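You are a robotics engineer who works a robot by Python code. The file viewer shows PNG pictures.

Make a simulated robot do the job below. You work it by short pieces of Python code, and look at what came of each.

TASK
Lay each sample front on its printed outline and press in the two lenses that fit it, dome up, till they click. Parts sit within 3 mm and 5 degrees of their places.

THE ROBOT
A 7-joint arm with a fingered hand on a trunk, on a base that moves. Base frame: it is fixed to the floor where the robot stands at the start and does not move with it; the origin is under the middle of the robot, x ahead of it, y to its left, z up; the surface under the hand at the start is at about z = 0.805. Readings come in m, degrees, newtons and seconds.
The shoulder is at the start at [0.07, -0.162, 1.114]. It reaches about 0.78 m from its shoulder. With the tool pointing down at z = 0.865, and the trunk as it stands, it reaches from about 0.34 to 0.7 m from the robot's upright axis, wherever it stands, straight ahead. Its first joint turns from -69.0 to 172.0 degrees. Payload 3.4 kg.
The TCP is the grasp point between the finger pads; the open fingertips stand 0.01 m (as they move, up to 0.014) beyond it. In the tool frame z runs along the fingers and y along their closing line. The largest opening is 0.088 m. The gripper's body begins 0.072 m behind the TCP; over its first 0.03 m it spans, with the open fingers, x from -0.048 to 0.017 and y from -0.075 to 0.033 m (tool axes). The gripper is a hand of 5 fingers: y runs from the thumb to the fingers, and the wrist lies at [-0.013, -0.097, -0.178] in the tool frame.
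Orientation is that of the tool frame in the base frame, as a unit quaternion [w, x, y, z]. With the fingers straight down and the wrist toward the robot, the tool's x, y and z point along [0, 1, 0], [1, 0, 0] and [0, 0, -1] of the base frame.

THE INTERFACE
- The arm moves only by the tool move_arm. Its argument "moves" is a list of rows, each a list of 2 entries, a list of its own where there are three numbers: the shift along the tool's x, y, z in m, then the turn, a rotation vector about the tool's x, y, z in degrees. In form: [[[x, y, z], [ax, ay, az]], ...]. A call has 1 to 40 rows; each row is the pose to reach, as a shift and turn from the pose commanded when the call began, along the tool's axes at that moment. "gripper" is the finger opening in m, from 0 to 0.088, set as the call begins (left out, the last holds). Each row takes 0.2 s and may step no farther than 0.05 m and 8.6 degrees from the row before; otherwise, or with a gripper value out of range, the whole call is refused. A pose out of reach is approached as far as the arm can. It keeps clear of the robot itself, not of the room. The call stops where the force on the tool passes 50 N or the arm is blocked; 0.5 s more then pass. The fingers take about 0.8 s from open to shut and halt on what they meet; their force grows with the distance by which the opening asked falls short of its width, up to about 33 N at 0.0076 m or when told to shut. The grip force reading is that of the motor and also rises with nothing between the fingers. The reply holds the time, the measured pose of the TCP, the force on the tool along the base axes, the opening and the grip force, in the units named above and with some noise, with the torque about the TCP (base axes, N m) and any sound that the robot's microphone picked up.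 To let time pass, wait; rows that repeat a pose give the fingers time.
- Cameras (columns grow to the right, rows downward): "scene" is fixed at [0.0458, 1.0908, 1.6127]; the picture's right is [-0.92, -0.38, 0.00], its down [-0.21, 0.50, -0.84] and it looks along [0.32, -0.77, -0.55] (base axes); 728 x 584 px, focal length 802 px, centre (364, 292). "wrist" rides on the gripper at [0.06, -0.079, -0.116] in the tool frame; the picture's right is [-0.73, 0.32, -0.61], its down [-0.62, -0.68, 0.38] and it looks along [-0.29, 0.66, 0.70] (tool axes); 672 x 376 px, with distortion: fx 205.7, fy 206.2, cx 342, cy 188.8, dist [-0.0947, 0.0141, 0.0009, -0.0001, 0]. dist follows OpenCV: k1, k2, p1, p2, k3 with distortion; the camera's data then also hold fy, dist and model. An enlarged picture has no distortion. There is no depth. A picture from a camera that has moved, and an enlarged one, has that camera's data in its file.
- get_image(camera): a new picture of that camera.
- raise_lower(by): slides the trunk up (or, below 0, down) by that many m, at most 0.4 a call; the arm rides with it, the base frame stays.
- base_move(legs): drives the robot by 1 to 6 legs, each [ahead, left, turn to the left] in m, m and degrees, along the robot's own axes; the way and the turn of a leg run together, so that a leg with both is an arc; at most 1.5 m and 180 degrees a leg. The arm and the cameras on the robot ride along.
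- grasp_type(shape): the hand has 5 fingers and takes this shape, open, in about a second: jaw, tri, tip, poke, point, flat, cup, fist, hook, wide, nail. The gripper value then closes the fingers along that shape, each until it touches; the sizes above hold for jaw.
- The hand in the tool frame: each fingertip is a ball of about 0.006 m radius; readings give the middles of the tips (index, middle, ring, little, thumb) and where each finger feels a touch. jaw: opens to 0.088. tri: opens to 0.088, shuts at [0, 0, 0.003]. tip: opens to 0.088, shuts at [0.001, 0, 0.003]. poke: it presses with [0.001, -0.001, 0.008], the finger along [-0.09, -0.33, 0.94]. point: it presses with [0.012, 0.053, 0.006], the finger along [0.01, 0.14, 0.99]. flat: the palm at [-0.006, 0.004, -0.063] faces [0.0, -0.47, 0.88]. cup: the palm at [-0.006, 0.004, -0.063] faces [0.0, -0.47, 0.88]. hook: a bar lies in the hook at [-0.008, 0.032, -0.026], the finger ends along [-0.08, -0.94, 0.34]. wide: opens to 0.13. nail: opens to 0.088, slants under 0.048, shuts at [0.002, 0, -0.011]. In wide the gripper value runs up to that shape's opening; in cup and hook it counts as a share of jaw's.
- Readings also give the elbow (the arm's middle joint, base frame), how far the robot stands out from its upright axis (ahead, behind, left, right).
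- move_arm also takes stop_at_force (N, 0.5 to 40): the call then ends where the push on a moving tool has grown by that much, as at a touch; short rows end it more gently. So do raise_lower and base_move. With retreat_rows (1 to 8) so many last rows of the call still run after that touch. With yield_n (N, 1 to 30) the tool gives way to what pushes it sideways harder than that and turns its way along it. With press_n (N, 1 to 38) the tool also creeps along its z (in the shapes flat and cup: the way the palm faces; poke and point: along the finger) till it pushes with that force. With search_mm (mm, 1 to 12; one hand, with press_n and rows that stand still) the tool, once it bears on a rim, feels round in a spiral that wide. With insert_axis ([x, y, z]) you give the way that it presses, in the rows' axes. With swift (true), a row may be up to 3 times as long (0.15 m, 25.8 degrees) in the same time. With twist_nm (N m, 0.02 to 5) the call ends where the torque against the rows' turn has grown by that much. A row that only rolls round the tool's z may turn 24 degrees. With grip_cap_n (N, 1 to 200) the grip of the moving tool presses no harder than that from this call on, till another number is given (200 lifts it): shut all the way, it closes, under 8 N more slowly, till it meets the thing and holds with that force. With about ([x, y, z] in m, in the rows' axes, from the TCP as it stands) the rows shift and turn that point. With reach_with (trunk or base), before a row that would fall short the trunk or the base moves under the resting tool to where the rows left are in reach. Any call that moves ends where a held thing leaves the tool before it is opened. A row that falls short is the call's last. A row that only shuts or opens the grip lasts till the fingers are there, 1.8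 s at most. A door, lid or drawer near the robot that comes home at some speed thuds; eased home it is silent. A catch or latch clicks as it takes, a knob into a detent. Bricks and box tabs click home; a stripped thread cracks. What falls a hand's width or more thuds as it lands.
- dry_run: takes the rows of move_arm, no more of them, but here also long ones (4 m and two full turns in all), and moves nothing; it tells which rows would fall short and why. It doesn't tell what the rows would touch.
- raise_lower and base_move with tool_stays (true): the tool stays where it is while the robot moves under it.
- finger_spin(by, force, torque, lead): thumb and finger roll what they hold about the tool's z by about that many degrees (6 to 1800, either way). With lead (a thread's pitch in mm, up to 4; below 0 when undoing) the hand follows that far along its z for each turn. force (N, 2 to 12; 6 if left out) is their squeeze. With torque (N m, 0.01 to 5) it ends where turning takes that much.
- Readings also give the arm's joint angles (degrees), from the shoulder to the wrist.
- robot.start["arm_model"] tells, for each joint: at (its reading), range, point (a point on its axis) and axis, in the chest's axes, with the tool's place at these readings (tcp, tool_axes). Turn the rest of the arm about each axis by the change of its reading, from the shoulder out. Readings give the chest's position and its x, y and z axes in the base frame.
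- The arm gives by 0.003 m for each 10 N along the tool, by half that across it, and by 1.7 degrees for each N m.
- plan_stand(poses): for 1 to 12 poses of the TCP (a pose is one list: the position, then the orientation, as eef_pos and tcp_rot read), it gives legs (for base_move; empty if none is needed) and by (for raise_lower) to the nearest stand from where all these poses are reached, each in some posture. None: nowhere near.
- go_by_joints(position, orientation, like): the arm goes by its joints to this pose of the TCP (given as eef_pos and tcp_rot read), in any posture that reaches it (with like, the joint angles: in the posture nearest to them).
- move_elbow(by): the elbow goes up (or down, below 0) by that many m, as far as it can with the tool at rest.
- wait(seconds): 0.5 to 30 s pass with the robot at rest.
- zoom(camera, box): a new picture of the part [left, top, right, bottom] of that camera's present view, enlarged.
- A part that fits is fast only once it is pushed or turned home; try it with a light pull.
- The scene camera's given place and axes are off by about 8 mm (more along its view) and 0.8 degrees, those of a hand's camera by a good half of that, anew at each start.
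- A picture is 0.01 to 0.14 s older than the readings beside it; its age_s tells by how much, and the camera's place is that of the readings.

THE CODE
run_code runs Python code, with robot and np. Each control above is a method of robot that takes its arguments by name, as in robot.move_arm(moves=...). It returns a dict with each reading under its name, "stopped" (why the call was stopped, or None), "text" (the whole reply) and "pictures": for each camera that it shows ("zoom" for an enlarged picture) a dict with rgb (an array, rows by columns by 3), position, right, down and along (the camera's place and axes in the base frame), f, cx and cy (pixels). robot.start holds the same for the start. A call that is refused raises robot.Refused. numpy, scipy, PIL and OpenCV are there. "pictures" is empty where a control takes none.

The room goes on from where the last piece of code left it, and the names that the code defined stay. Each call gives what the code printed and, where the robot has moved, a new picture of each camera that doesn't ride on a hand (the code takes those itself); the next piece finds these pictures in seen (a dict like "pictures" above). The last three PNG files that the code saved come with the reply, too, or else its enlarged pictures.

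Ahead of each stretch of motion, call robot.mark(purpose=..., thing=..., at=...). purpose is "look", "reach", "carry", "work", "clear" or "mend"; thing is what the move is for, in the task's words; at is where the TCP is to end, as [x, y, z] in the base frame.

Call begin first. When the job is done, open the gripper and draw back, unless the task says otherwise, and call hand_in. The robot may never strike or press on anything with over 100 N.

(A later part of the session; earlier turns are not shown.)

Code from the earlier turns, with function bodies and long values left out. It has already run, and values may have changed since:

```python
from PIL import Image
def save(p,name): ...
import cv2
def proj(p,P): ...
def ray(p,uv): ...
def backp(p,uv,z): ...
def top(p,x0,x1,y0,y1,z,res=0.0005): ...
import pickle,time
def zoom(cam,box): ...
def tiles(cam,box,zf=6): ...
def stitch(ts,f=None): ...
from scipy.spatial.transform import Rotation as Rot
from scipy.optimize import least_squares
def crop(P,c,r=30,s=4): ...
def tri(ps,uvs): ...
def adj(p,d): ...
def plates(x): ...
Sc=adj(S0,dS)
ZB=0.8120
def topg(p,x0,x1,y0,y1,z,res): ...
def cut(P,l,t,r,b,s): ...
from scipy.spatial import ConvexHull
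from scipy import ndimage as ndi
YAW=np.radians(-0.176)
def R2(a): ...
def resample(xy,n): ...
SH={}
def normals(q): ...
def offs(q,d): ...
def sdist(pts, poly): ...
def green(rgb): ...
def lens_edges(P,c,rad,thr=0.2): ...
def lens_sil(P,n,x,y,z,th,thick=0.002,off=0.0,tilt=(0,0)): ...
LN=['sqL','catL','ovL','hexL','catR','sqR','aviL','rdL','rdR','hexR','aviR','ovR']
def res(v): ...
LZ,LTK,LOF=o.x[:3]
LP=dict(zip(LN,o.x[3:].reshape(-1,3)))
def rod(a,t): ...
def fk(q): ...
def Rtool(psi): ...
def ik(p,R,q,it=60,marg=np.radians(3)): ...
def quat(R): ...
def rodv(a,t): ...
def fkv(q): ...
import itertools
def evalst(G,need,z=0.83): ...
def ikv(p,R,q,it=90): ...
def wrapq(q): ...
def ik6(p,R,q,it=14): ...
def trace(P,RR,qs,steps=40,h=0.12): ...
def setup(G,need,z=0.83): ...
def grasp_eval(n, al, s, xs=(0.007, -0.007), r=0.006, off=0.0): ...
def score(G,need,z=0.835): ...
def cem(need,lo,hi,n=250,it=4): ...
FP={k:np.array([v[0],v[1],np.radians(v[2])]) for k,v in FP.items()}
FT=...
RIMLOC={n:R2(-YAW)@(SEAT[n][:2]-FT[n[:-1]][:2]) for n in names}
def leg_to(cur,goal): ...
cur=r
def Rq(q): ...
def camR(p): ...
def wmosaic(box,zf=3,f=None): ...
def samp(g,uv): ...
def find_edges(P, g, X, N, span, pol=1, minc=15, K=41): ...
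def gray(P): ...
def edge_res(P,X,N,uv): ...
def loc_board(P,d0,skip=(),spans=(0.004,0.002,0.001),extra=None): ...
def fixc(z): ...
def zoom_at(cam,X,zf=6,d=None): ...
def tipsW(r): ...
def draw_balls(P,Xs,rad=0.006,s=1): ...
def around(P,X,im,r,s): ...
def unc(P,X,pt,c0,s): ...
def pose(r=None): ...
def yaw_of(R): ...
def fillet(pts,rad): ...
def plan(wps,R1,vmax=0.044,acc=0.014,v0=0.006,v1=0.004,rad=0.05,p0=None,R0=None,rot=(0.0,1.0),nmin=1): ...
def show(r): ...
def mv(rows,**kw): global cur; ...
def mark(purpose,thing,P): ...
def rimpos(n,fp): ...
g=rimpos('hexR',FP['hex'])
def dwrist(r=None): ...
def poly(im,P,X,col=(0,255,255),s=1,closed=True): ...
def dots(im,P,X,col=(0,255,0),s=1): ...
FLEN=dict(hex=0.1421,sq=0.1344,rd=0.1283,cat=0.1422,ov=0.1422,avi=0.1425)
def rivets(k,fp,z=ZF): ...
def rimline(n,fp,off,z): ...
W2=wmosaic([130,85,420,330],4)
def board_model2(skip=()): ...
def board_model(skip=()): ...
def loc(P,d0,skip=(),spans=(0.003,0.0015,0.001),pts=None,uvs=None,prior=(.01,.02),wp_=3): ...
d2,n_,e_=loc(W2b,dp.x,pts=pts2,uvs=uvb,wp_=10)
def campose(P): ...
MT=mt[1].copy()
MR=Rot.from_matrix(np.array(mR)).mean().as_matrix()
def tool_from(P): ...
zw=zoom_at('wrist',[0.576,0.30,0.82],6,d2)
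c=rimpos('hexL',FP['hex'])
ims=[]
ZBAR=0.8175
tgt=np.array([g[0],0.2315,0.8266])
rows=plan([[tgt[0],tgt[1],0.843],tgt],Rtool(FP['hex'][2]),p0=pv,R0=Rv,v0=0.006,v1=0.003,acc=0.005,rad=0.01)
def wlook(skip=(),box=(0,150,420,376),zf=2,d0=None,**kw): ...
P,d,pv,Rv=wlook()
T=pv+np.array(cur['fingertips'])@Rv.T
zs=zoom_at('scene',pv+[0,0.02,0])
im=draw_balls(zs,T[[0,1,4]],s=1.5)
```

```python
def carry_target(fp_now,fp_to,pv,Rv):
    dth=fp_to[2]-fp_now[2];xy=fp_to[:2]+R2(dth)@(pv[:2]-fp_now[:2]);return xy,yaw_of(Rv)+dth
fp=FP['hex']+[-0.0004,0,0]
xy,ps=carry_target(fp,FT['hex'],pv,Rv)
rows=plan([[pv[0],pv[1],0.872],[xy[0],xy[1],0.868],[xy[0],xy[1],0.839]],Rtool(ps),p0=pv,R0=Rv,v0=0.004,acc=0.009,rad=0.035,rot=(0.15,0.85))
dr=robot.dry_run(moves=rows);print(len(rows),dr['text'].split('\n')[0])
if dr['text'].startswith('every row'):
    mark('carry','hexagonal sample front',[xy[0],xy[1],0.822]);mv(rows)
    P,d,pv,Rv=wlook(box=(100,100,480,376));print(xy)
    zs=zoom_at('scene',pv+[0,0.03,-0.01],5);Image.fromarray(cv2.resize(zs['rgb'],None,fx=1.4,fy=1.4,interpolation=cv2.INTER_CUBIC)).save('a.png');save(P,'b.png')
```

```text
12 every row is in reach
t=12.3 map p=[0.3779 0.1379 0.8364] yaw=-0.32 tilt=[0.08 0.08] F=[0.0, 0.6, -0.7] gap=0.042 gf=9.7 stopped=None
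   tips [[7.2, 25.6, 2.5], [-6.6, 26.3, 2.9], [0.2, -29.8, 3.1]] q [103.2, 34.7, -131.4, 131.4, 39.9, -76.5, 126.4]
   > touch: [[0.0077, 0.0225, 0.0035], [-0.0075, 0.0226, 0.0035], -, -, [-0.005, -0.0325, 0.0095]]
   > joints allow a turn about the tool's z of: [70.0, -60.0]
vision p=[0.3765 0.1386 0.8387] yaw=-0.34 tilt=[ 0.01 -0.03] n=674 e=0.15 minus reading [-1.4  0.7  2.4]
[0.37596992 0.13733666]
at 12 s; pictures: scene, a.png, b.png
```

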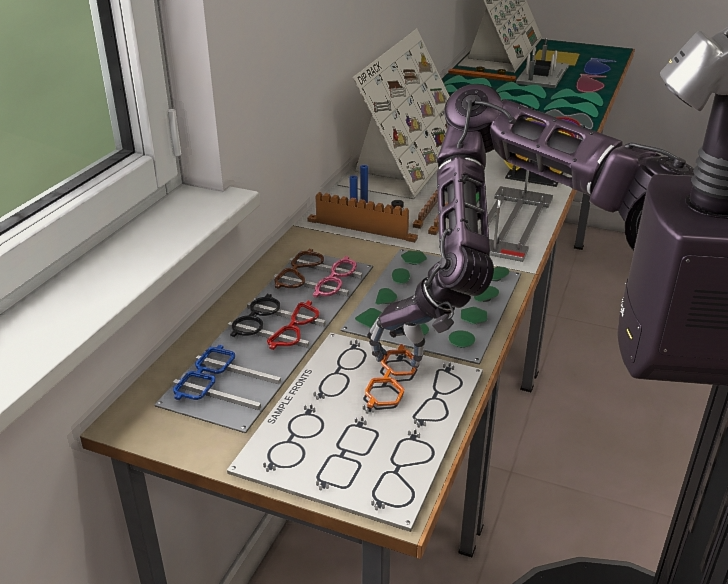

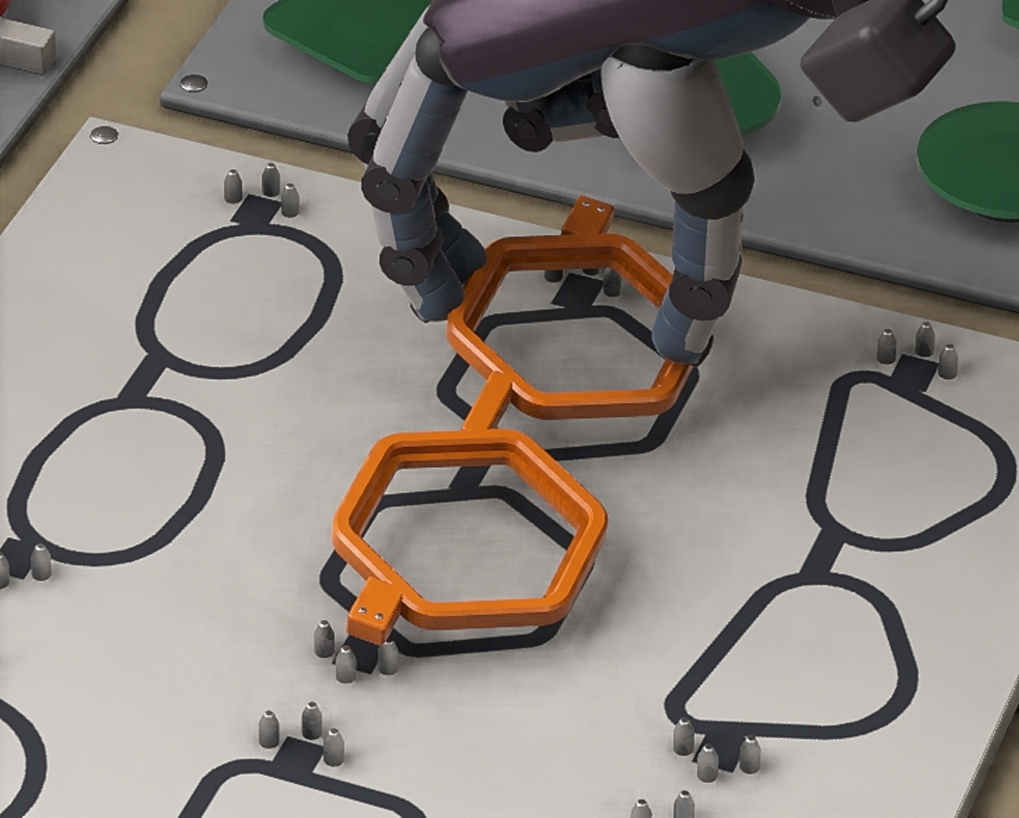

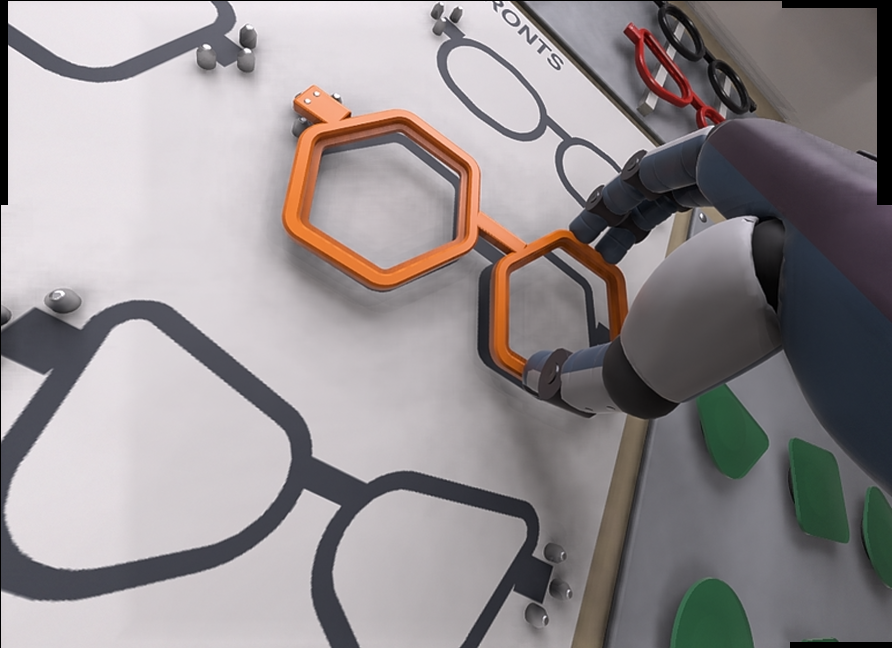

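```python
def colmap(rgb,k):
    a=rgb.astype(np.float32);R,G,B=a[...,0],a[...,1],a[...,2]
    if k=='hex': return (R-B)-45
    if k=='cat': return (R-G)-32
    if k=='ov': return (R-G)-26
    if k=='sq': return (B-R)-30
    if k=='avi': return np.minimum((R-B)/(R+B+10)*100-24,(R-G)/(R+G+10)*150-20)
    if k=='rd': return 36-a.max(2)
PRO=dict(out=0.0046,ledge=-0.0012,zl=0.0025,H=0.006)
def frame_parts(k,pro=PRO):
    H=pro['H'];parts=[]
    for s_ in 'LR':
        n=k+s_;ring=lambda o,z:np.c_[offs(SH[n],o)[::2]+RIMLOC[n],np.full(80,z)]
        parts.append((np.vstack([ring(pro['out'],0),ring(pro['out'],H-0.0008),ring(pro['out']-0.0008,H)]),[ring(pro['ledge'],0),ring(pro['ledge'],pro['zl']),ring(0.0005,H-0.001),ring(0.0015,H)]))
    L=FLEN[k]/2+0.0026
    box=lambda x0,x1,y0,y1:np.array(list(itertools.product((x0,x1),(y0,y1),(0,H))))
    parts+=[(box(-.0042,.0042,L-0.010,L),[]),(box(-.0042,.0042,-L,-L+0.010),[]),(box(-0.0035,0.0022,-0.008,0.008),[])]
    return parts
def T6(v): return Rot.from_euler('zyx',[v[3],v[5],v[4]]).as_matrix()   # v: x,y,z(bottom),yaw,roll about x,pitch about y
def frame_sd(P,pts,parts,v):
    R=T6(v);out=[]
    for o,hs in parts:
        d=sdist(pts,proj(P,o@R.T+v[:3]))
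        if hs: d=np.maximum(d,-np.max([sdist(pts,proj(P,h@R.T+v[:3])) for h in hs],0))
        out.append(d)
    return np.min(out,0)
def col_edges(P,k,step=3):
    c=cv2.GaussianBlur(colmap(P['rgb'],k),(0,0),0.7);m=(c>0).astype(np.uint8)
    lev=cv2.dilate(c,np.ones((5,5)));lo=cv2.erode(c,np.ones((5,5)));m=((c>(lev+lo)/2)&(lev>5)&(lo<0)|(lo>=0)).astype(np.uint8)
    m2=(cv2.resize(cv2.GaussianBlur(m.astype(np.float32),(0,0),0.8),None,fx=2,fy=2,interpolation=cv2.INTER_LINEAR)>0.5).astype(np.uint8)
    cs,_=cv2.findContours(m2,cv2.RETR_LIST,cv2.CHAIN_APPROX_NONE)
    e=[(c_[::2*step,0,:]+0.5)/2-0.5 for c_ in cs if len(c_)>120]
    if not e: return np.zeros((0,2))
    e=np.vstack(e);h,w=m.shape;return e[(e[:,0]>4)&(e[:,1]>4)&(e[:,0]<w-5)&(e[:,1]<h-5)]
def pxmm(P,X): return np.linalg.norm(proj(P,X+0.001*np.cross(P['down'],(X-P['position'])/np.linalg.norm(X-P['position'])))-proj(P,X))
def fit_frame(k,Ps,v0,free=(0,1,2,3,4,5),gates=(4,1.5,0.7),Es=None):
    parts=frame_parts(k);v=np.array(v0,float);Es=Es or [col_edges(P,k) for P in Ps];free=list(free)
    sc_=[pxmm(P,v[:3]) for P in Ps]
    for gt in gates:
        E=[e[np.abs(frame_sd(P,e,parts,v))<gt*s] for P,e,s in zip(Ps,Es,sc_)]
        def rf(u):
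            w=v.copy();w[free]=u;return np.concatenate([frame_sd(P,e,parts,w)/s for P,e,s in zip(Ps,E,sc_)])
        o=least_squares(rf,v[free],x_scale=np.array([1e-3]*3+[.02]*3)[free],loss='cauchy',f_scale=gt/4,diff_step=None,max_nfev=25);v[free]=o.x
    print(f'{k}: xyz={v[:3].round(4)} yaw,roll,pitch={np.degrees(v[3:]).round(2)} n={[len(e) for e in E]} med={np.median(np.abs(o.fun)):.2f}mm');return v,E
def draw_frame(P,k,v,s=1,E=None):
    im=cv2.resize(P['rgb'],None,fx=s,fy=s,interpolation=cv2.INTER_CUBIC);R=T6(v)
    for o,hs in frame_parts(k):
        uv=(proj(P,o@R.T+v[:3])+0.5)*s-0.5;hh=ConvexHull(uv);cv2.polylines(im,[np.round(uv[hh.vertices]*16).astype(np.int32)],True,(0,255,255),1,cv2.LINE_AA,4)
        if hs: poly(im,P,hs[1]@R.T+v[:3],(255,255,0),s)
    return im
def subpic(P,X,r):
    c=proj(P,X);l,t=max(0,int(c[0]-r)),max(0,int(c[1]-r));Q=dict(P);Q['rgb']=np.ascontiguousarray(P['rgb'][t:int(c[1]+r),l:int(c[0]+r)]);Q['cx']=P['cx']-l;Q['cy']=P['cy']-t;return Q
# calibrate the profile on the front as it lay on the rack
Pa=subpic(Sc,[0.576,0.264,0.82],280);Pb=adj(W2,d2);v0=np.r_[FP['hex'][:2],ZBAR,FP['hex'][2],0,0]
v,E=fit_frame('hex',[Pa,Pb],v0)
def rf(u):
    pr=dict(out=u[6],ledge=u[7],zl=u[8],H=u[9]);parts=frame_parts('hex',pr)
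    return np.concatenate([frame_sd(Q,e,parts,u[:6])/pxmm(Q,u[:3]) for Q,e in zip((Pa,Pb),E)])
o=least_squares(rf,np.r_[v,0.0046,-0.0012,0.0025,0.006],x_scale=1e-3,loss='cauchy',f_scale=0.15);print(o.x.round(5),np.median(np.abs(o.fun)))
```

```text
hex: xyz=[0.5852 0.2641 0.8174] yaw,roll,pitch=[-0.12  0.11  1.48] n=[698, 1048] med=0.16mm
[ 0.58489  0.2643   0.81834 -0.00162  0.00209  0.00879  0.00436 -0.00169  0.00158  0.00553] 0.08853089893001863
at 12 s; pictures: none, as the robot has not moved
```

```python
def rf(u):
    pr=dict(out=u[4],ledge=u[5],zl=u[6],H=u[7]);parts=frame_parts('hex',pr)
    return np.concatenate([frame_sd(Q,e,parts,np.r_[u[:4],0,0])/pxmm(Q,u[:3]) for Q,e in zip((Pa,Pb),E)])
o=least_squares(rf,np.r_[v[:4],0.0046,-0.0012,0.0025,0.006],x_scale=1e-3,loss='cauchy',f_scale=0.15);print(o.x.round(5),np.median(np.abs(o.fun)))
PRO.update(out=o.x[4],ledge=o.x[5],zl=o.x[6],H=o.x[7]);ZOFF=o.x[2]-ZBAR
Wz=adj(wmosaic([200,115,410,310],3.2),d)
v,E=fit_frame('hex',[zs,Wz],np.r_[FT['hex'][:2],0.828,YAW,0,0],gates=(8,4,1.5,0.7))
print('target',FT['hex'],'zoff',ZOFF)
Image.fromarray(draw_frame(zs,'hex',v,1.4)).save('a.png');Image.fromarray(draw_frame(Wz,'hex',v,1)).save('b.png')
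```

```text
[ 0.58482  0.26435  0.81851 -0.00253  0.00426 -0.00177  0.00164  0.00555] 0.09864819127477002
hex: xyz=[0.3812 0.1716 0.8266] yaw,roll,pitch=[ 0.35 -3.55 -7.07] n=[554, 878] med=0.11mm
target [ 0.3838      0.17046153 -0.00307178] zoff 0.0010070381884190738
at 12 s; pictures: a.png, b.png
```

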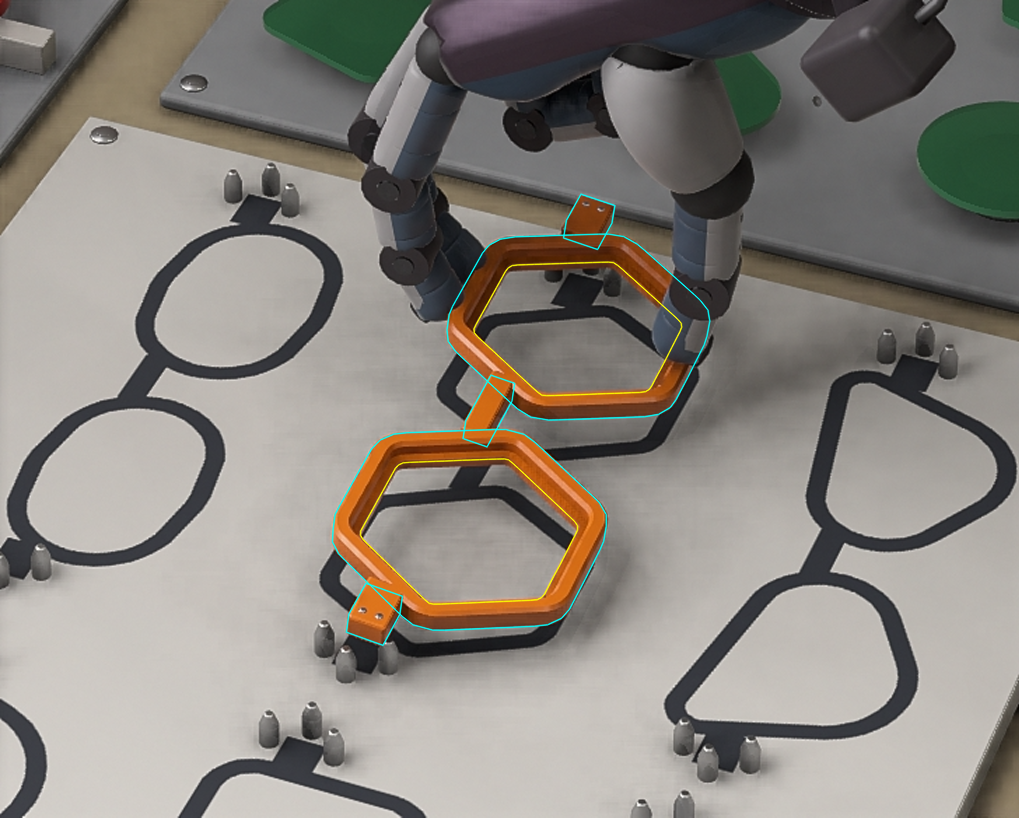

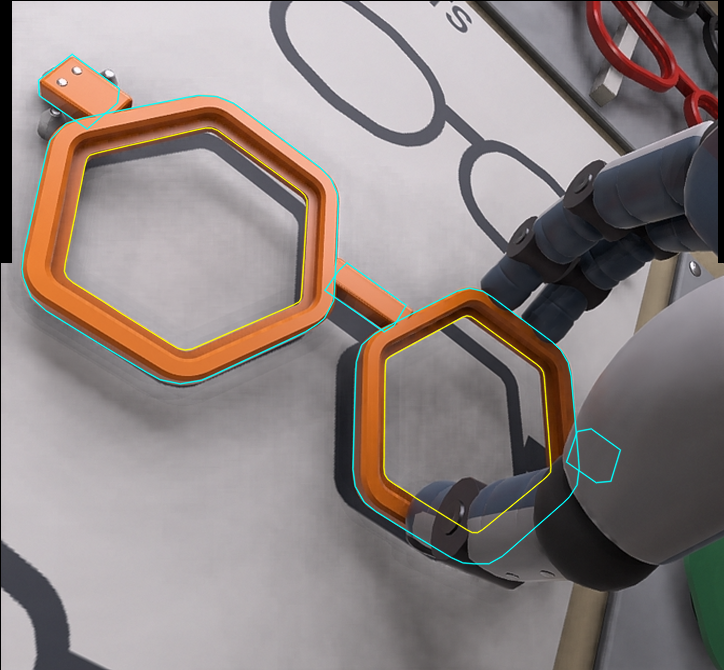

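```python
def hand_for(v,vt,pv,Rv):
    D=T6(vt)@T6(v).T;return vt[:3]+D@(pv-v[:3]),D@Rv
def rows_abs(ps,Rs,p0,R0):
    return [[[float(a) for a in R0.T@(p-p0)],[float(a) for a in np.degrees(Rot.from_matrix(R0.T@R).as_rotvec())]] for p,R in zip(ps,Rs)]
for pit in (0,-2,-4,-7):
    va=np.r_[FT['hex'][:2],0.8262,YAW,0,np.radians(pit)];seq=[v+(va-v)*0.5,va]
    zend=ZB+ZOFF+0.0366*np.sin(np.radians(-pit))
    for z_ in np.linspace(0.8262,zend,5)[1:]: w=va.copy();w[2]=z_;seq.append(w)
    hp=[hand_for(v,w,pv,Rv) for w in seq];rows=rows_abs([h[0] for h in hp],[h[1] for h in hp],pv,Rv)
    dr=robot.dry_run(moves=rows);print(pit,hp[-1][0].round(4),dr['text'])
    if dr['text'].startswith('every row'): break
```

```text
0 [0.3801 0.1368 0.8235] every row is in reach
fingertips at the last pose, as now bent (base frame): [[0.408, 0.145, 0.813], [0.408, 0.131, 0.812], [0.385, 0.113, 0.872], [0.385, 0.103, 0.876], [0.352, 0.138, 0.82]]
at 12 s; pictures: scene
```

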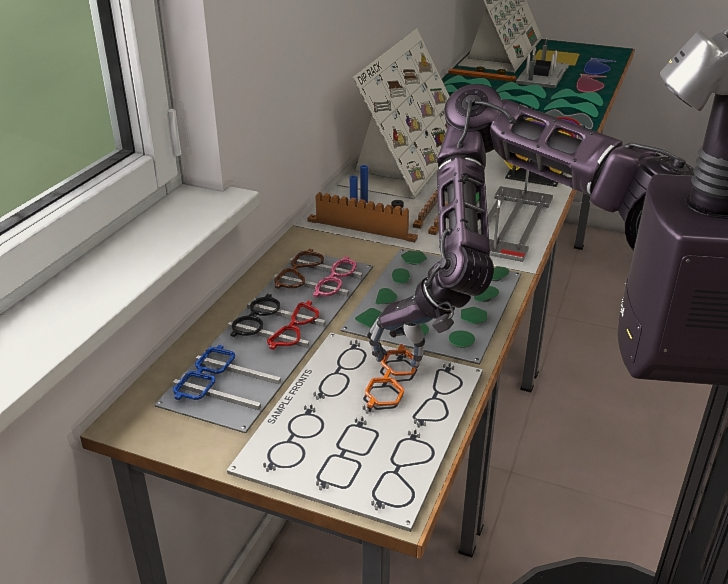

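```python
va=np.r_[FT['hex'][:2],0.8262,YAW,0,0];seq=[v+(va-v)*0.5,va]
for z_ in (0.8235,0.8195,0.816,0.8142): w=va.copy();w[2]=z_;seq.append(w)
hp=[hand_for(v,w,pv,Rv) for w in seq];rows=rows_abs([h[0] for h in hp],[h[1] for h in hp],pv,Rv)
mv(rows)
P,d,pv,Rv=wlook(box=(100,100,480,376),skip=('hex',))
zs=zoom_at('scene',pv+[0,0.03,-0.01],5);Wz=adj(wmosaic([200,115,410,310],3.2),d)
v,E=fit_frame('hex',[zs,Wz],seq[-1],gates=(4,1.5,0.7))
Image.fromarray(cv2.resize(zs['rgb'],None,fx=1.4,fy=1.4,interpolation=cv2.INTER_CUBIC)).save('a.png')
```

```text
t=13.9 map p=[0.38   0.1353 0.8224] yaw=-0.57 tilt=[3.36 7.04] F=[0.4, 1.9, 3.4] gap=0.0413 gf=10.3 stopped=None
   tips [[7.2, 25.6, 2.5], [-7.8, 25.7, 3.7], [0.2, -29.8, 3.1]] q [102.2, 38.9, -130.6, 127.2, 44.3, -66.9, 120.4]
   > touch: [[0.0071, 0.0216, 0.0038], [-0.0092, 0.0229, 0.0059], -, -, [-0.0034, -0.0321, 0.0106]]
   > joints allow a turn about the tool's z of: [100.0, -50.0]
vision p=[0.3795 0.136  0.8251] yaw=-0.52 tilt=[3.36 7.03] n=423 e=0.14 minus reading [-0.5  0.7  2.6]
hex: xyz=[0.3832 0.1699 0.814 ] yaw,roll,pitch=[-0.21 -0.79 -0.19] n=[512, 896] med=0.11mm
at 14 s; pictures: scene, a.png
```

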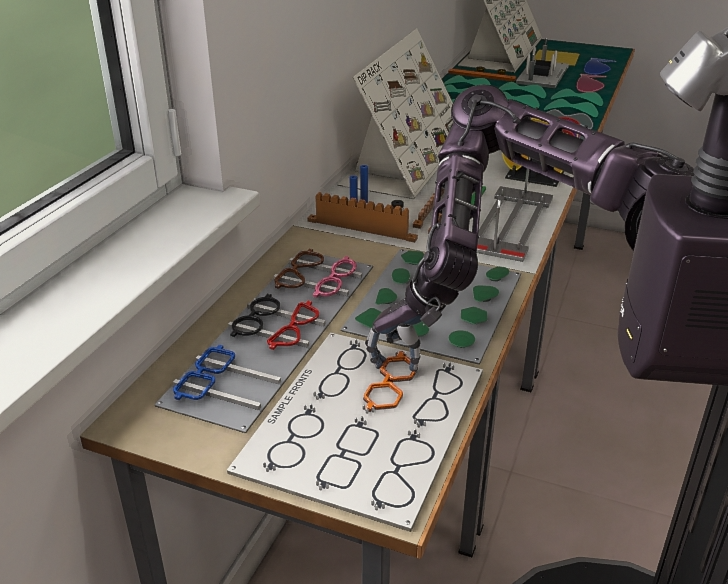

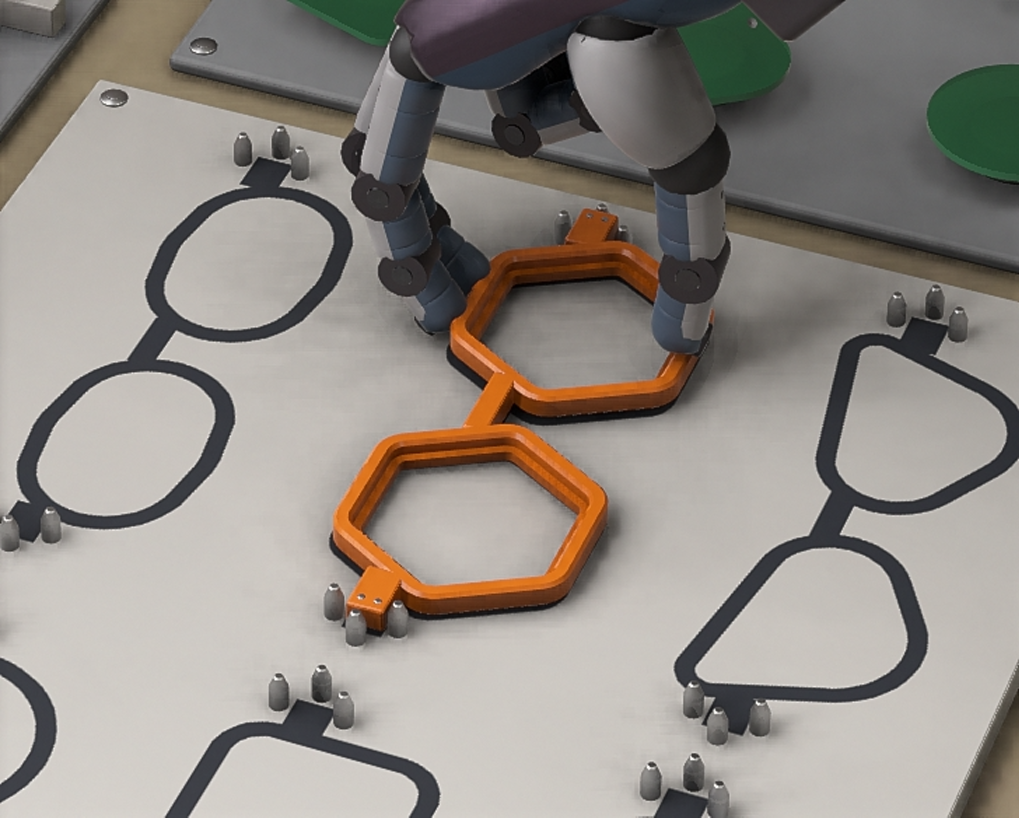

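```python
def outline_d(k,pts):
    d=[sdist(pts,offs(SH[k+s_],0.0044)+RIMLOC[k+s_]) for s_ in 'LR']
    d.append(sdist(pts,np.array([[-0.0035,-.012],[0.0022,-.012],[0.0022,.012],[-0.0035,.012]])));return np.array(d)
GF={}
for k in FT:
    out=[]
    for y_,sg in ((0.007,1),(0,-1)):
        xs=np.arange(0.05,-0.05,-0.0001)*sg;pts=np.c_[xs,np.full(len(xs),y_)];D=outline_d(k,pts)
        row=[]
        for rr in (0.0065,0.006,0.0055):
            i=np.argmax(D.min(0)<rr);j=D[:,i].argmin();sl=(D[j,i-3]-D[j,i+3])/0.0006;row.append((round(xs[i]*1000,1),'LRB'[j],round(np.degrees(np.arcsin(np.clip(sl,0,1))))))
        out.append(row)
    GF[k]=((out[0][1][0]+out[1][1][0])/2000,(out[0][1][0]-out[1][1][0])/1000-0.012)
    print(k,out,np.round(GF[k],4))
```

```text
rd [[(np.float64(12.7), 'L', 42), (np.float64(12.0), 'L', 41), (np.float64(11.2), 'L', 41)], [(np.float64(-19.3), 'L', 17), (np.float64(-17.5), 'L', 13), (np.float64(-15.1), 'L', 10)]] [-0.0028  0.0175]
ov [[(np.float64(10.1), 'L', 48), (np.float64(9.4), 'L', 48), (np.float64(8.7), 'L', 42)], [(np.float64(-18.1), 'L', 18), (np.float64(-16.3), 'L', 16), (np.float64(-14.2), 'L', 10)]] [-0.0035  0.0137]
sq [[(np.float64(19.7), 'L', 60), (np.float64(19.1), 'L', 54), (np.float64(18.5), 'L', 54)], [(np.float64(-30.3), 'L', 24), (np.float64(-28.9), 'L', 21), (np.float64(-27.4), 'L', 12)]] [-0.0049  0.036 ]
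hex [[(np.float64(9.3), 'L', 30), (np.float64(8.3), 'L', 30), (np.float64(7.7), 'B', 90)], [(np.float64(-15.5), 'L', 26), (np.float64(-14.2), 'L', 19), (np.float64(-12.8), 'R', 13)]] [-0.0029  0.0105]
avi [[(np.float64(18.3), 'L', 52), (np.float64(17.7), 'L', 52), (np.float64(17.0), 'L', 52)], [(np.float64(-10.0), 'B', 90), (np.float64(-9.5), 'B', 90), (np.float64(-9.0), 'B', 90)]] [0.0041 0.0152]
cat [[(np.float64(10.8), 'L', 49), (np.float64(10.2), 'L', 49), (np.float64(9.5), 'L', 46)], [(np.float64(-15.4), 'L', 20), (np.float64(-14.0), 'L', 20), (np.float64(-11.8), 'L', 11)]] [-0.0019  0.0122]
at 14 s; pictures: none, as the robot has not moved
```

```python
def advance(p0,R0,rows):
    return p0+R0@np.array(rows[-1][0]),R0@Rot.from_rotvec(np.radians(rows[-1][1])).as_matrix()
mark('clear','hexagonal sample front',pv+[0,0,0.025])
ps_=[pv+[0,0,z_] for z_ in (0.0005,0.001,0.004,0.013,0.025)]
rows=rows_abs(ps_,[Rv]*5,pv,Rv);mv(rows,gripper=0.062);pv,Rv=advance(pv,Rv,rows)
def frame_grip(k,fp): return fp[:2]+R2(fp[2])@[GF[k][0]-0.001,0]
k='ov';g=frame_grip(k,FP[k])
rows=plan([[pv[0]+0.01,pv[1]-0.01,0.872],[g[0],g[1],0.868],[g[0],g[1],0.842]],Rtool(FP[k][2]),p0=pv,R0=Rv,v0=0.010,acc=0.012,rad=0.04,rot=(0,0.8))
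dr=robot.dry_run(moves=rows);print(len(rows),dr['text'].split('\n')[0])
if dr['text'].startswith('every row'):
    mark('reach','oval sample front',[g[0],g[1],0.824]);mv(rows,gripper=float(GF[k][1]+0.018));pv,Rv=advance(pv,Rv,rows)
    wi=robot.get_image(camera='wrist')['pictures']['wrist'];Image.fromarray(wi['rgb']).resize((1008,564),Image.LANCZOS).save('w.png')
    zs=zoom_at('scene',[0.384,0.17,0.815],6);v,E=fit_frame('hex',[zs],np.r_[FT['hex'][:2],ZB+ZOFF,YAW,0,0],free=(0,1,3));save(zs,'a.png')
```

```text
t=16.3 map p=[0.3794 0.1336 0.847 ] yaw=-0.41 tilt=[3.35 7.2 ] F=[1.2, -0.3, -1.0] gap=0.0619 gf=0.1 stopped=None
   tips [[6.6, 36.4, 3.2], [-6.9, 36.5, 2.9], [-0.6, -38.1, 2.2]] q [106.5, 39.7, -130.0, 129.1, 48.7, -67.3, 118.7]
   > joints allow a turn about the tool's z of: [110.0, -50.0]
11 every row is in reach
t=18.9 map p=[ 0.5792 -0.0754  0.8386] yaw=-0.49 tilt=[0.33 0.32] F=[0.5, -0.5, -0.2] gap=0.0326 gf=0.1 stopped=None
   tips [[7.0, 21.3, 3.4], [-7.8, 20.8, 3.3], [0.4, -22.0, 2.1]] q [97.0, 60.6, -121.0, 84.0, 62.8, -39.6, 57.7]
   > joints allow a turn about the tool's z of: [90.0, -10.0]
hex: xyz=[0.383  0.1704 0.813 ] yaw,roll,pitch=[-0.14  0.    0.  ] n=[688] med=0.08mm
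at 19 s; pictures: scene, w.png, a.png
```

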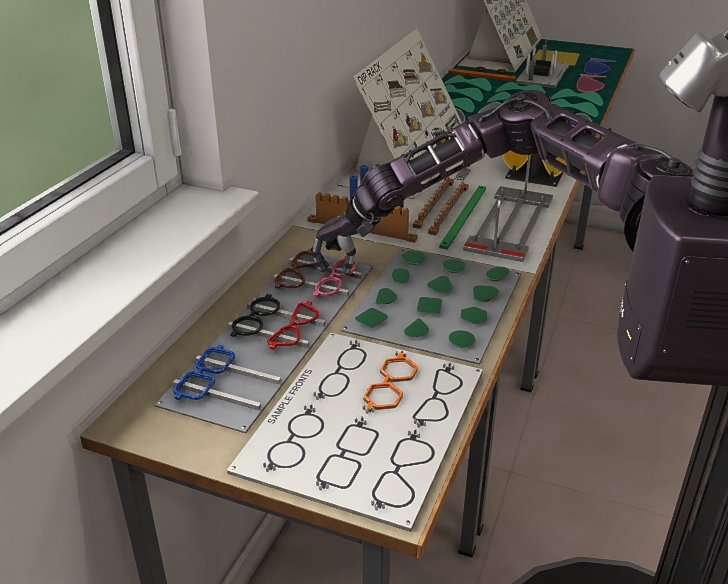

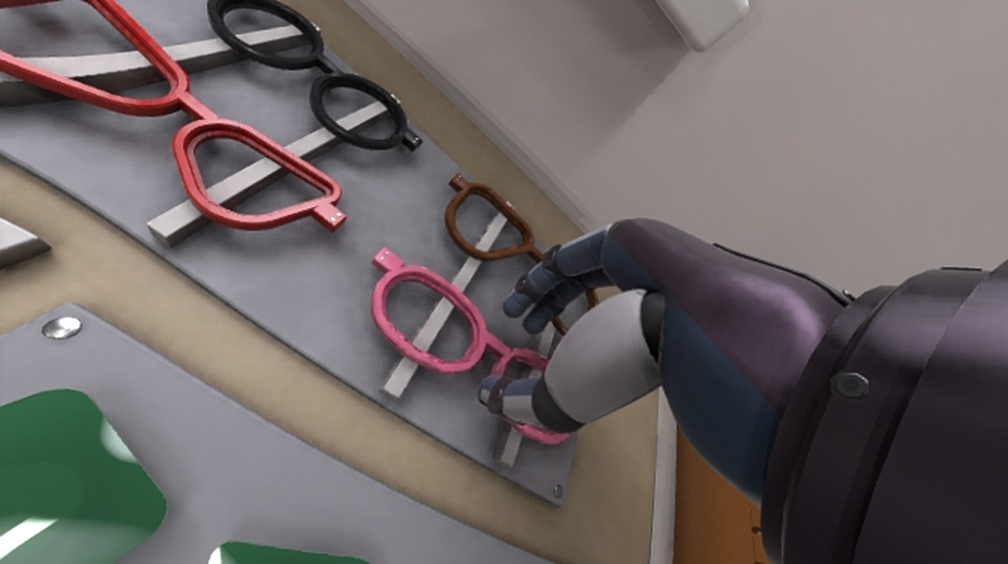

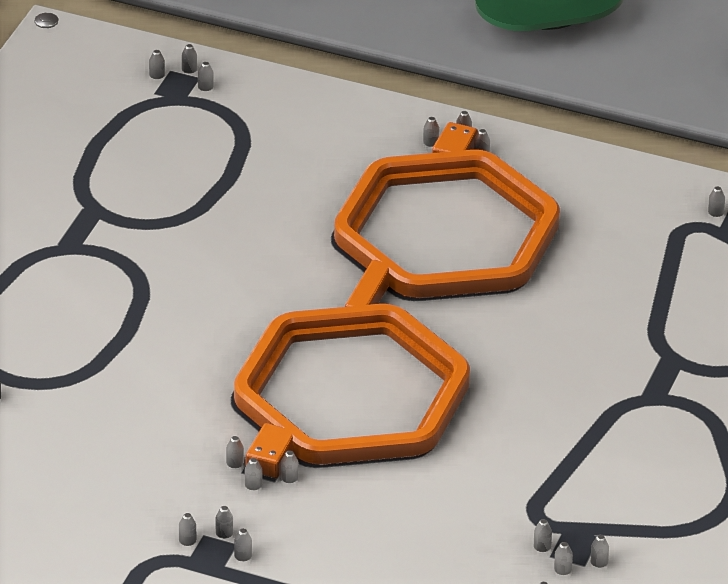

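```python
FV={'hex':v.copy()};PLACED=['hex']
for k in ('ov','cat','rd','sq','avi'):
    Pa=subpic(Sc,np.r_[FP[k][0]-0.009,FP[k][1],0.82],260)
    FV[k],E=fit_frame(k,[Pa],np.r_[FP[k][:2],ZBAR+ZOFF,FP[k][2],0,0],free=(0,1,3),gates=(1.5,0.7));print('   rivets',FP[k][:2],np.degrees(FP[k][2]))
def green_edges(P,step=3):
    a=P['rgb'].astype(np.float32);c=cv2.GaussianBlur(a[...,1]-np.maximum(a[...,0],a[...,2]),(0,0),0.7)-8
    lev=cv2.dilate(c,np.ones((5,5)));lo=cv2.erode(c,np.ones((5,5)));m=((c>(lev+lo)/2)&(lev>3)&(lo<0)|(lo>=0)).astype(np.uint8)
    m2=(cv2.resize(cv2.GaussianBlur(m.astype(np.float32),(0,0),0.8),None,fx=2,fy=2,interpolation=cv2.INTER_LINEAR)>0.5).astype(np.uint8)
    cs,_=cv2.findContours(m2,cv2.RETR_EXTERNAL,cv2.CHAIN_APPROX_NONE)
    e=[(c_[::2*step,0,:]+0.5)/2-0.5 for c_ in cs if len(c_)>120]
    if not e: return np.zeros((0,2))
    e=np.vstack(e);h,w=m.shape;e=e[(e[:,0]>4)&(e[:,1]>4)&(e[:,0]<w-5)&(e[:,1]<h-5)]
    valid=cv2.erode((P['rgb'].max(2)>0).astype(np.uint8),np.ones((9,9)));return e[valid[e[:,1].astype(int),e[:,0].astype(int)]>0]
PARTS={k:frame_parts(k) for k in FT};ONTRAY=list(LN)
def inview(P,X,m=0):
    z_=(X-P['position'])@P['along'];u=proj(P,X);h,w=P['rgb'].shape[:2]
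    return z_>0.075 and -m<u[0]<w+m and -m<u[1]<h+m
def loc2(P,d0,frames=(),lenses=(),skip=None,gates=(3.5,1.5,0.8),prior=(.003,.004)):
    d=np.array(d0,float);objs=[];Q=adj(P,d)
    for k in frames:
        if inview(Q,FV[k][:3],60): objs.append((col_edges(P,k,4),lambda Q,e,k=k:frame_sd(Q,e,PARTS[k],FV[k]),pxmm(Q,FV[k][:3])))
    if len(lenses):
        ge=green_edges(P,4)
        for n in lenses:
            X=np.r_[LP[n][:2],LZ]
            if inview(Q,X,20): objs.append((ge,lambda Q,e,n=n:sdist(e,lens_sil(Q,n,LP[n][0],LP[n][1],LZ,LP[n][2],LTK,LOF)),pxmm(Q,X)))
    if skip is not None: X,N=board_model(skip);g=gray(P)
    for gt in gates:
        Q=adj(P,d);act=[]
        for e,fn,s in objs:
            if len(e)==0: continue
            e=e[np.abs(fn(Q,e))<gt*s]
            if len(e)>8: act.append((e,fn,s))
        if skip is not None: uv,ok,t=find_edges(Q,g,X,N,max(gt,1)*0.001,minc=30)
        def rf(v):
            Q=adj(P,v);r=[fn(Q,e) for e,fn,s in act]
            if skip is not None: r.append(edge_res(Q,X[ok],N[ok],uv[ok]))
            r=np.concatenate(r);fs=gt*0.8
            return np.r_[np.sign(r)*fs*np.sqrt(np.log1p((r/fs)**2)),(v-d0)/np.repeat(prior,3)]
        o=least_squares(rf,d,x_scale=1e-3,max_nfev=12);d=o.x
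    return d,[len(a[0]) for a in act]+([int(ok.sum())] if skip is not None else []),np.median(np.abs(o.fun))
def d_for(Wm,p,R):
    c=p+R@MT;Rc=R@MR;return np.r_[c-Wm['position'],Rot.from_matrix(Rc@camR(Wm).T).as_rotvec()]
def look(box=(60,40,440,376),zf=2,frames=None,lenses=None,board=True,expect=None):
    Wm=wmosaic(list(box),zf);d0=dwrist();d0[:3]+=[-0.0008,0,0.0024]
    if expect is not None: d0[:3]=(d0[:3]+d_for(Wm,*expect)[:3])/2
    d,n_,e_=loc2(Wm,d0,frames=list(FV) if frames is None else frames,lenses=ONTRAY if lenses is None else lenses,skip=tuple(PLACED) if board else None)
    P=adj(Wm,d);p,R=tool_from(P);tl=np.degrees(Rot.from_matrix(R@Rtool(yaw_of(R)).T).as_rotvec())
    print(f'vision p={p.round(4)} yaw={np.degrees(yaw_of(R)):.2f} tilt={tl[:2].round(2)} n={n_} e={e_:.2f} minus reading {((p-pose()[0])*1000).round(1)}'+(f' minus expected {((p-expect[0])*1000).round(1)}' if expect is not None else ''))
    return P,d,p,R
t0=time.time();P,d,pv,Rv=look(board=False,expect=(pv,Rv));print(time.time()-t0)
T=pv+np.array(cur['fingertips'])@Rv.T
zs=zoom_at('scene',pv+[0,0,-0.005]);Image.fromarray(draw_balls(zs,T[[0,1,4]],s=1.5)[150:700,200:900]).save('a.png')
```

```text
ov: xyz=[ 0.5839 -0.0738  0.8185] yaw,roll,pitch=[-0.15  0.    0.  ] n=[468] med=0.09mm
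   rivets [ 0.5842 -0.0739] -0.13
cat: xyz=[0.5844 0.0953 0.8185] yaw,roll,pitch=[-0.1  0.   0. ] n=[547] med=0.11mm
   rivets [0.5847 0.0952] -0.13
rd: xyz=[0.6618 0.0951 0.8185] yaw,roll,pitch=[-0.14  0.    0.  ] n=[433] med=0.17mm
   rivets [0.6621 0.0947] -0.08
sq: xyz=[0.6613 0.265  0.8185] yaw,roll,pitch=[2.11 0.   0.  ] n=[633] med=0.11mm
   rivets [0.6616 0.265 ] 2.04
avi: xyz=[ 0.6613 -0.074   0.8185] yaw,roll,pitch=[-0.14  0.    0.  ] n=[519] med=0.14mm
   rivets [ 0.6618 -0.0744] -0.14
vision p=[ 0.578  -0.0741  0.8401] yaw=-0.34 tilt=[0.13 0.2 ] n=[284, 417, 159, 167] e=0.38 minus reading [-1.2  1.3  1.5] minus expected [-1.8 -0.2 -1.9]
6.680662155151367
at 19 s; pictures: a.png
```

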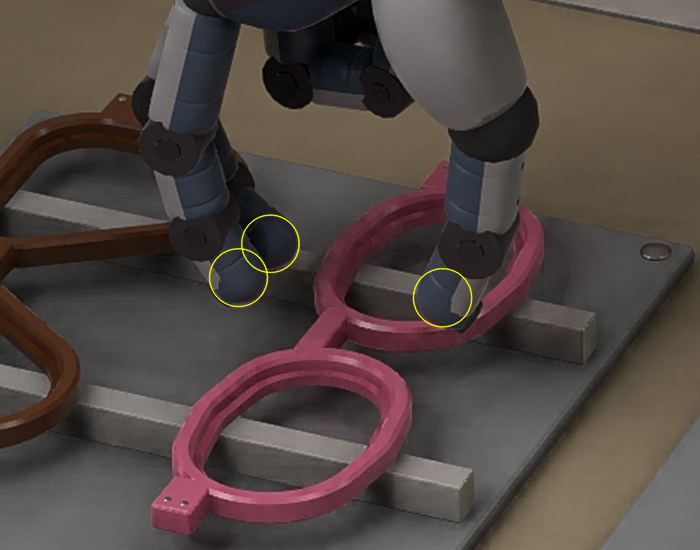

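```python
def fp_of(k): return np.r_[FV[k][:2],FV[k][3]]
def go(wps,R1,**kw):
    global pv,Rv
    pk={a:kw.pop(a) for a in list(kw) if a in ('vmax','acc','v0','v1','rad','rot','nmin')}
    rows=plan(wps,R1,p0=pv,R0=Rv,**pk)
    r=mv(rows,**kw);pv,Rv=advance(pv,Rv,rows);return r
k='ov';g=frame_grip(k,fp_of(k))
go([[g[0],g[1],0.834],[g[0],g[1],0.8234]],Rtool(FV[k][3]),v0=0.005,v1=0.003,acc=0.004,rad=0.005)
if 'touch' not in cur['text']:
    mv([[[0,0,0],[0,0,0]]],gripper=0.0,grip_cap_n=6)
P,d,pv,Rv=look(board=False,expect=(pv,Rv),frames=['cat','rd','avi'])
zs=zoom_at('scene',pv+[0,0,-0.005]);Wz=adj(wmosaic([220,140,430,335],3.2),d)
v,E=fit_frame(k,[zs,Wz],FV[k])
Image.fromarray(cv2.resize(zs['rgb'],None,fx=1.5,fy=1.5,interpolation=cv2.INTER_CUBIC)[150:700,200:900]).save('a.png');save(Wz,'b.png')
```

```text
t=19.9 map p=[ 0.5808 -0.0752  0.8214] yaw=-0.49 tilt=[0.33 0.32] F=[-0.1, -0.1, 0.8] gap=0.0326 gf=0.1 stopped=None
   tips [[7.0, 21.3, 3.4], [-7.8, 20.8, 3.3], [0.4, -22.0, 2.1]] q [94.3, 59.7, -120.8, 82.5, 61.1, -37.6, 59.3]
   > joints allow a turn about the tool's z of: [90.0, -10.0]
t=21.5 map p=[ 0.5806 -0.0752  0.8218] yaw=-0.49 tilt=[0.33 0.32] F=[-0.6, 0.4, 0.7] gap=0.0064 gf=0.0 stopped=None
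   tips [[8.4, 11.1, 5.0], [-7.2, 10.9, 4.1], [-0.4, -11.4, 3.4]] q [94.3, 59.7, -120.8, 82.5, 61.2, -37.6, 59.3]
   > mean force: [0.08, 0.03, 0.13]
   > touch: [[0.0111, 0.0082, 0.0048], [-0.0108, 0.0077, 0.0036], -, -, [-0.0002, -0.0096, 0.0021]]
   > joints allow a turn about the tool's z of: [90.0, -10.0]
vision p=[ 0.5788 -0.0736  0.8234] yaw=-0.34 tilt=[0.22 0.04] n=[386, 107, 151] e=0.33 minus reading [-1.8  1.6  1.6] minus expected [-0.6  0.2  0. ]
ov: xyz=[ 0.5813 -0.074   0.8182] yaw,roll,pitch=[-0.46  0.38  0.05] n=[335, 715] med=0.10mm
at 21 s; pictures: scene, a.png, b.png
```

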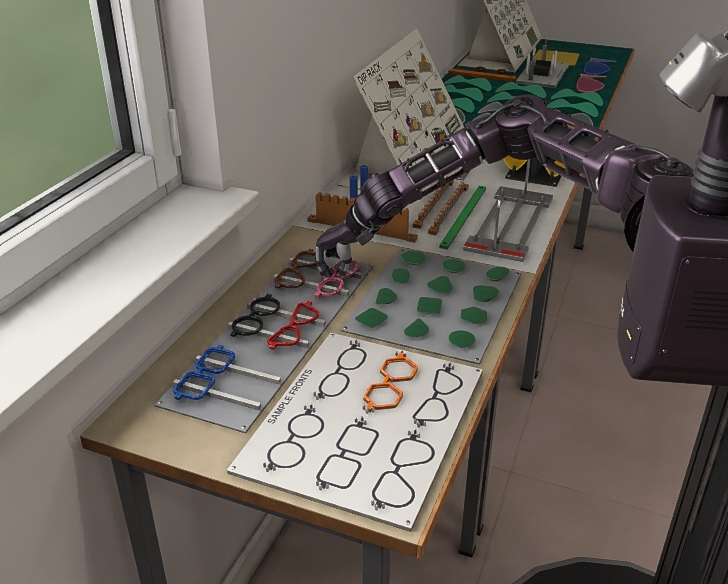

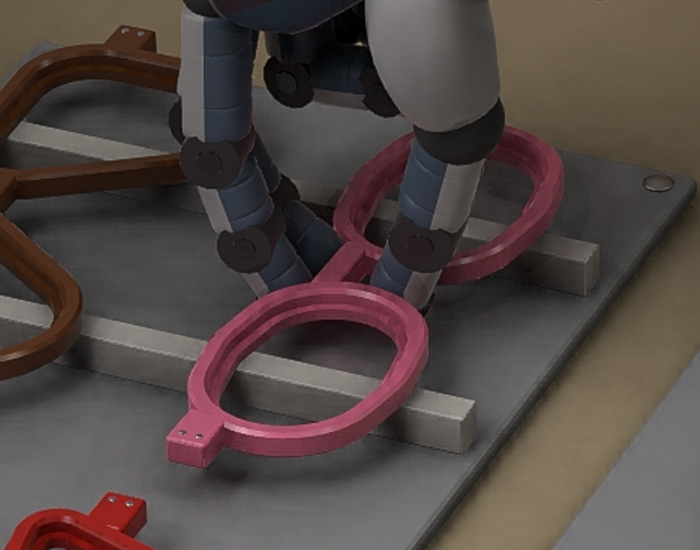

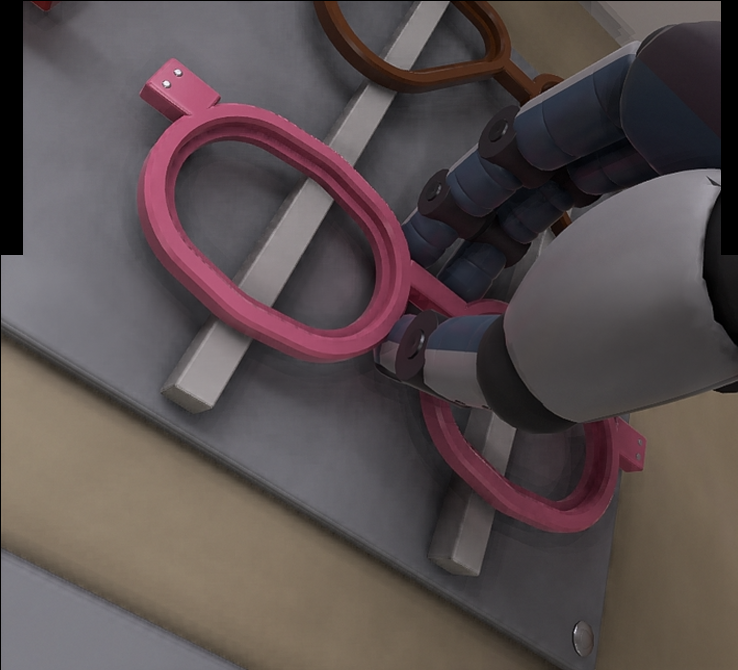

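```python
FV[k]=v.copy();pg,Rg=pv.copy(),Rv.copy()
xy,ps=carry_target(fp_of(k),FT[k],pv,Rv)
mark('carry','oval sample front',[xy[0],xy[1],0.8215])
go([pv+[0,0,0.012]],Rv,v0=0.002,v1=0.004,acc=0.003)
zs=zoom_at('scene',pv+[0,0,-0.005]);Wz=wmosaic([220,140,430,335],3.2);Wz=adj(Wz,d_for(Wz,pv,Rv))
v,E=fit_frame(k,[zs,Wz],FV[k]+[0,0,0.012,0,0,0])
Image.fromarray(cv2.resize(zs['rgb'],None,fx=1.5,fy=1.5,interpolation=cv2.INTER_CUBIC)[150:700,200:900]).save('a.png')
```

```text
t=22.6 map p=[ 0.5815 -0.0754  0.833 ] yaw=-0.49 tilt=[0.33 0.32] F=[0.3, -0.3, 0.7] gap=0.0039 gf=5.7 stopped=None
   tips [[7.4, 9.8, 3.0], [-6.9, 9.5, 2.8], [0.3, -6.5, 1.8]] q [96.1, 60.1, -121.5, 83.4, 62.1, -38.5, 58.6]
   > touch: [[0.0102, 0.0056, 0.0023], [-0.0093, 0.0073, 0.0026], -, -, [0.0, -0.0033, 0.0012]]
   > joints allow a turn about the tool's z of: [90.0, -10.0]
ov: xyz=[ 0.5813 -0.0739  0.8306] yaw,roll,pitch=[ 0.71 -0.35  4.23] n=[359, 702] med=0.13mm
at 23 s; pictures: scene, a.png
```

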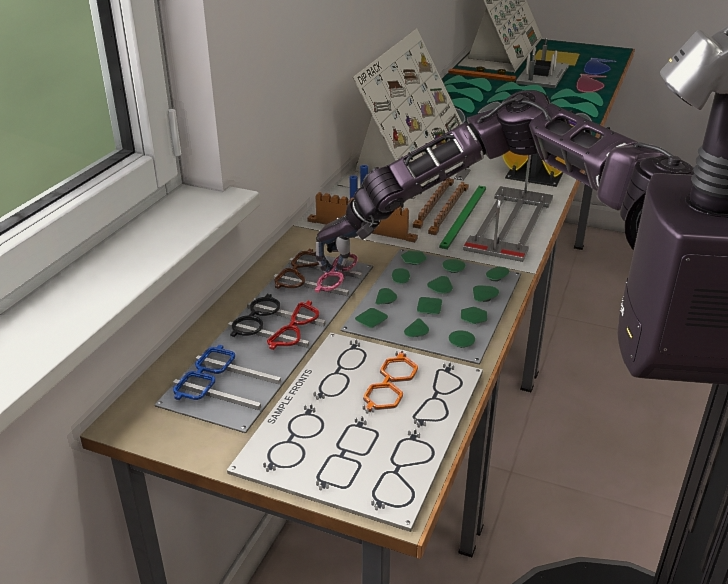

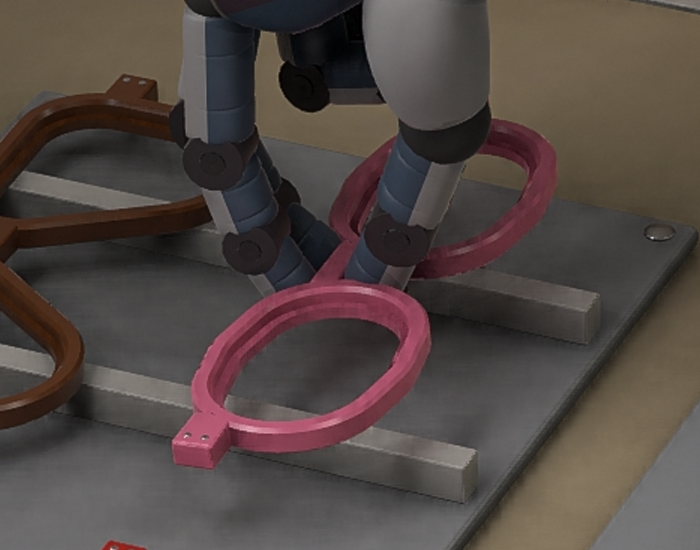

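```python
def frame_carry(k,v,zc=0.870,zh=0.8285):
    global pv,Rv
    vt=v.copy();vt[:2]=FT[k][:2];vt[2]=zh;vt[3]=YAW
    dth=YAW-v[3];p1=np.r_[FT[k][:2]+R2(dth)@(pv[:2]-v[:2]),pv[2]+zh-v[2]];R1=Rtool(yaw_of(Rv)+dth)
    wps=[[pv[0],pv[1],zc],[p1[0],p1[1],zc],p1]
    rows=plan(wps,R1,p0=pv,R0=Rv,v0=0.005,acc=0.010,rad=0.035,rot=(0.15,0.85))
    dr=robot.dry_run(moves=rows)
    if not dr['text'].startswith('every row'): print(dr['text']);return None
    mv(rows);pv,Rv=advance(pv,Rv,rows);return vt
def frame_look(k,vt,gates=(5,2,0.7),pic=True):
    global pv,Rv,P,d,zs,Wz
    P,d,pv,Rv=look(box=(80,100,480,376),expect=(pv,Rv),frames=[f for f in PLACED if f!=k])
    zs=zoom_at('scene',vt[:3]+[-0.009,0,0.002]);Wz=adj(wmosaic([220,140,430,335],3.2),d)
    v,E=fit_frame(k,[zs,Wz],vt,gates=gates);print('   off target mm',((v[:2]-FT[k][:2])*1000).round(1))
    if pic: Image.fromarray(draw_frame(zs,k,v,1.2)[100:640,150:750]).save('a.png')
    return v
vt=frame_carry(k,v)
if vt is not None: v=frame_look(k,vt)
```

```text
t=25.5 map p=[0.4651 0.1692 0.8312] yaw=-1.05 tilt=[-0.16  0.  ] F=[0.4, 0.2, -0.1] gap=0.0039 gf=6.2 stopped=None
   tips [[7.4, 9.8, 3.0], [-6.8, 9.1, 3.5], [0.3, -6.5, 1.8]] q [93.9, 34.2, -116.8, 109.3, 45.4, -71.9, 106.0]
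   > touch: [[0.0097, 0.0064, 0.003], [-0.0097, 0.0057, 0.0034], -, -, [0.0005, -0.004, 0.0008]]
   > joints allow a turn about the tool's z of: [80.0, -60.0]
vision p=[0.4638 0.1694 0.833 ] yaw=-1.15 tilt=[-0.36 -0.11] n=[418, 73, 47, 817] e=0.25 minus reading [-1.3  0.2  1.8] minus expected [ 0.9 -1.2 -0.4]
ov: xyz=[0.466  0.1689 0.8284] yaw,roll,pitch=[-1.05 -1.    3.2 ] n=[491, 715] med=0.10mm
   off target mm [ 0.6 -1.3]
at 26 s; pictures: scene, a.png
```

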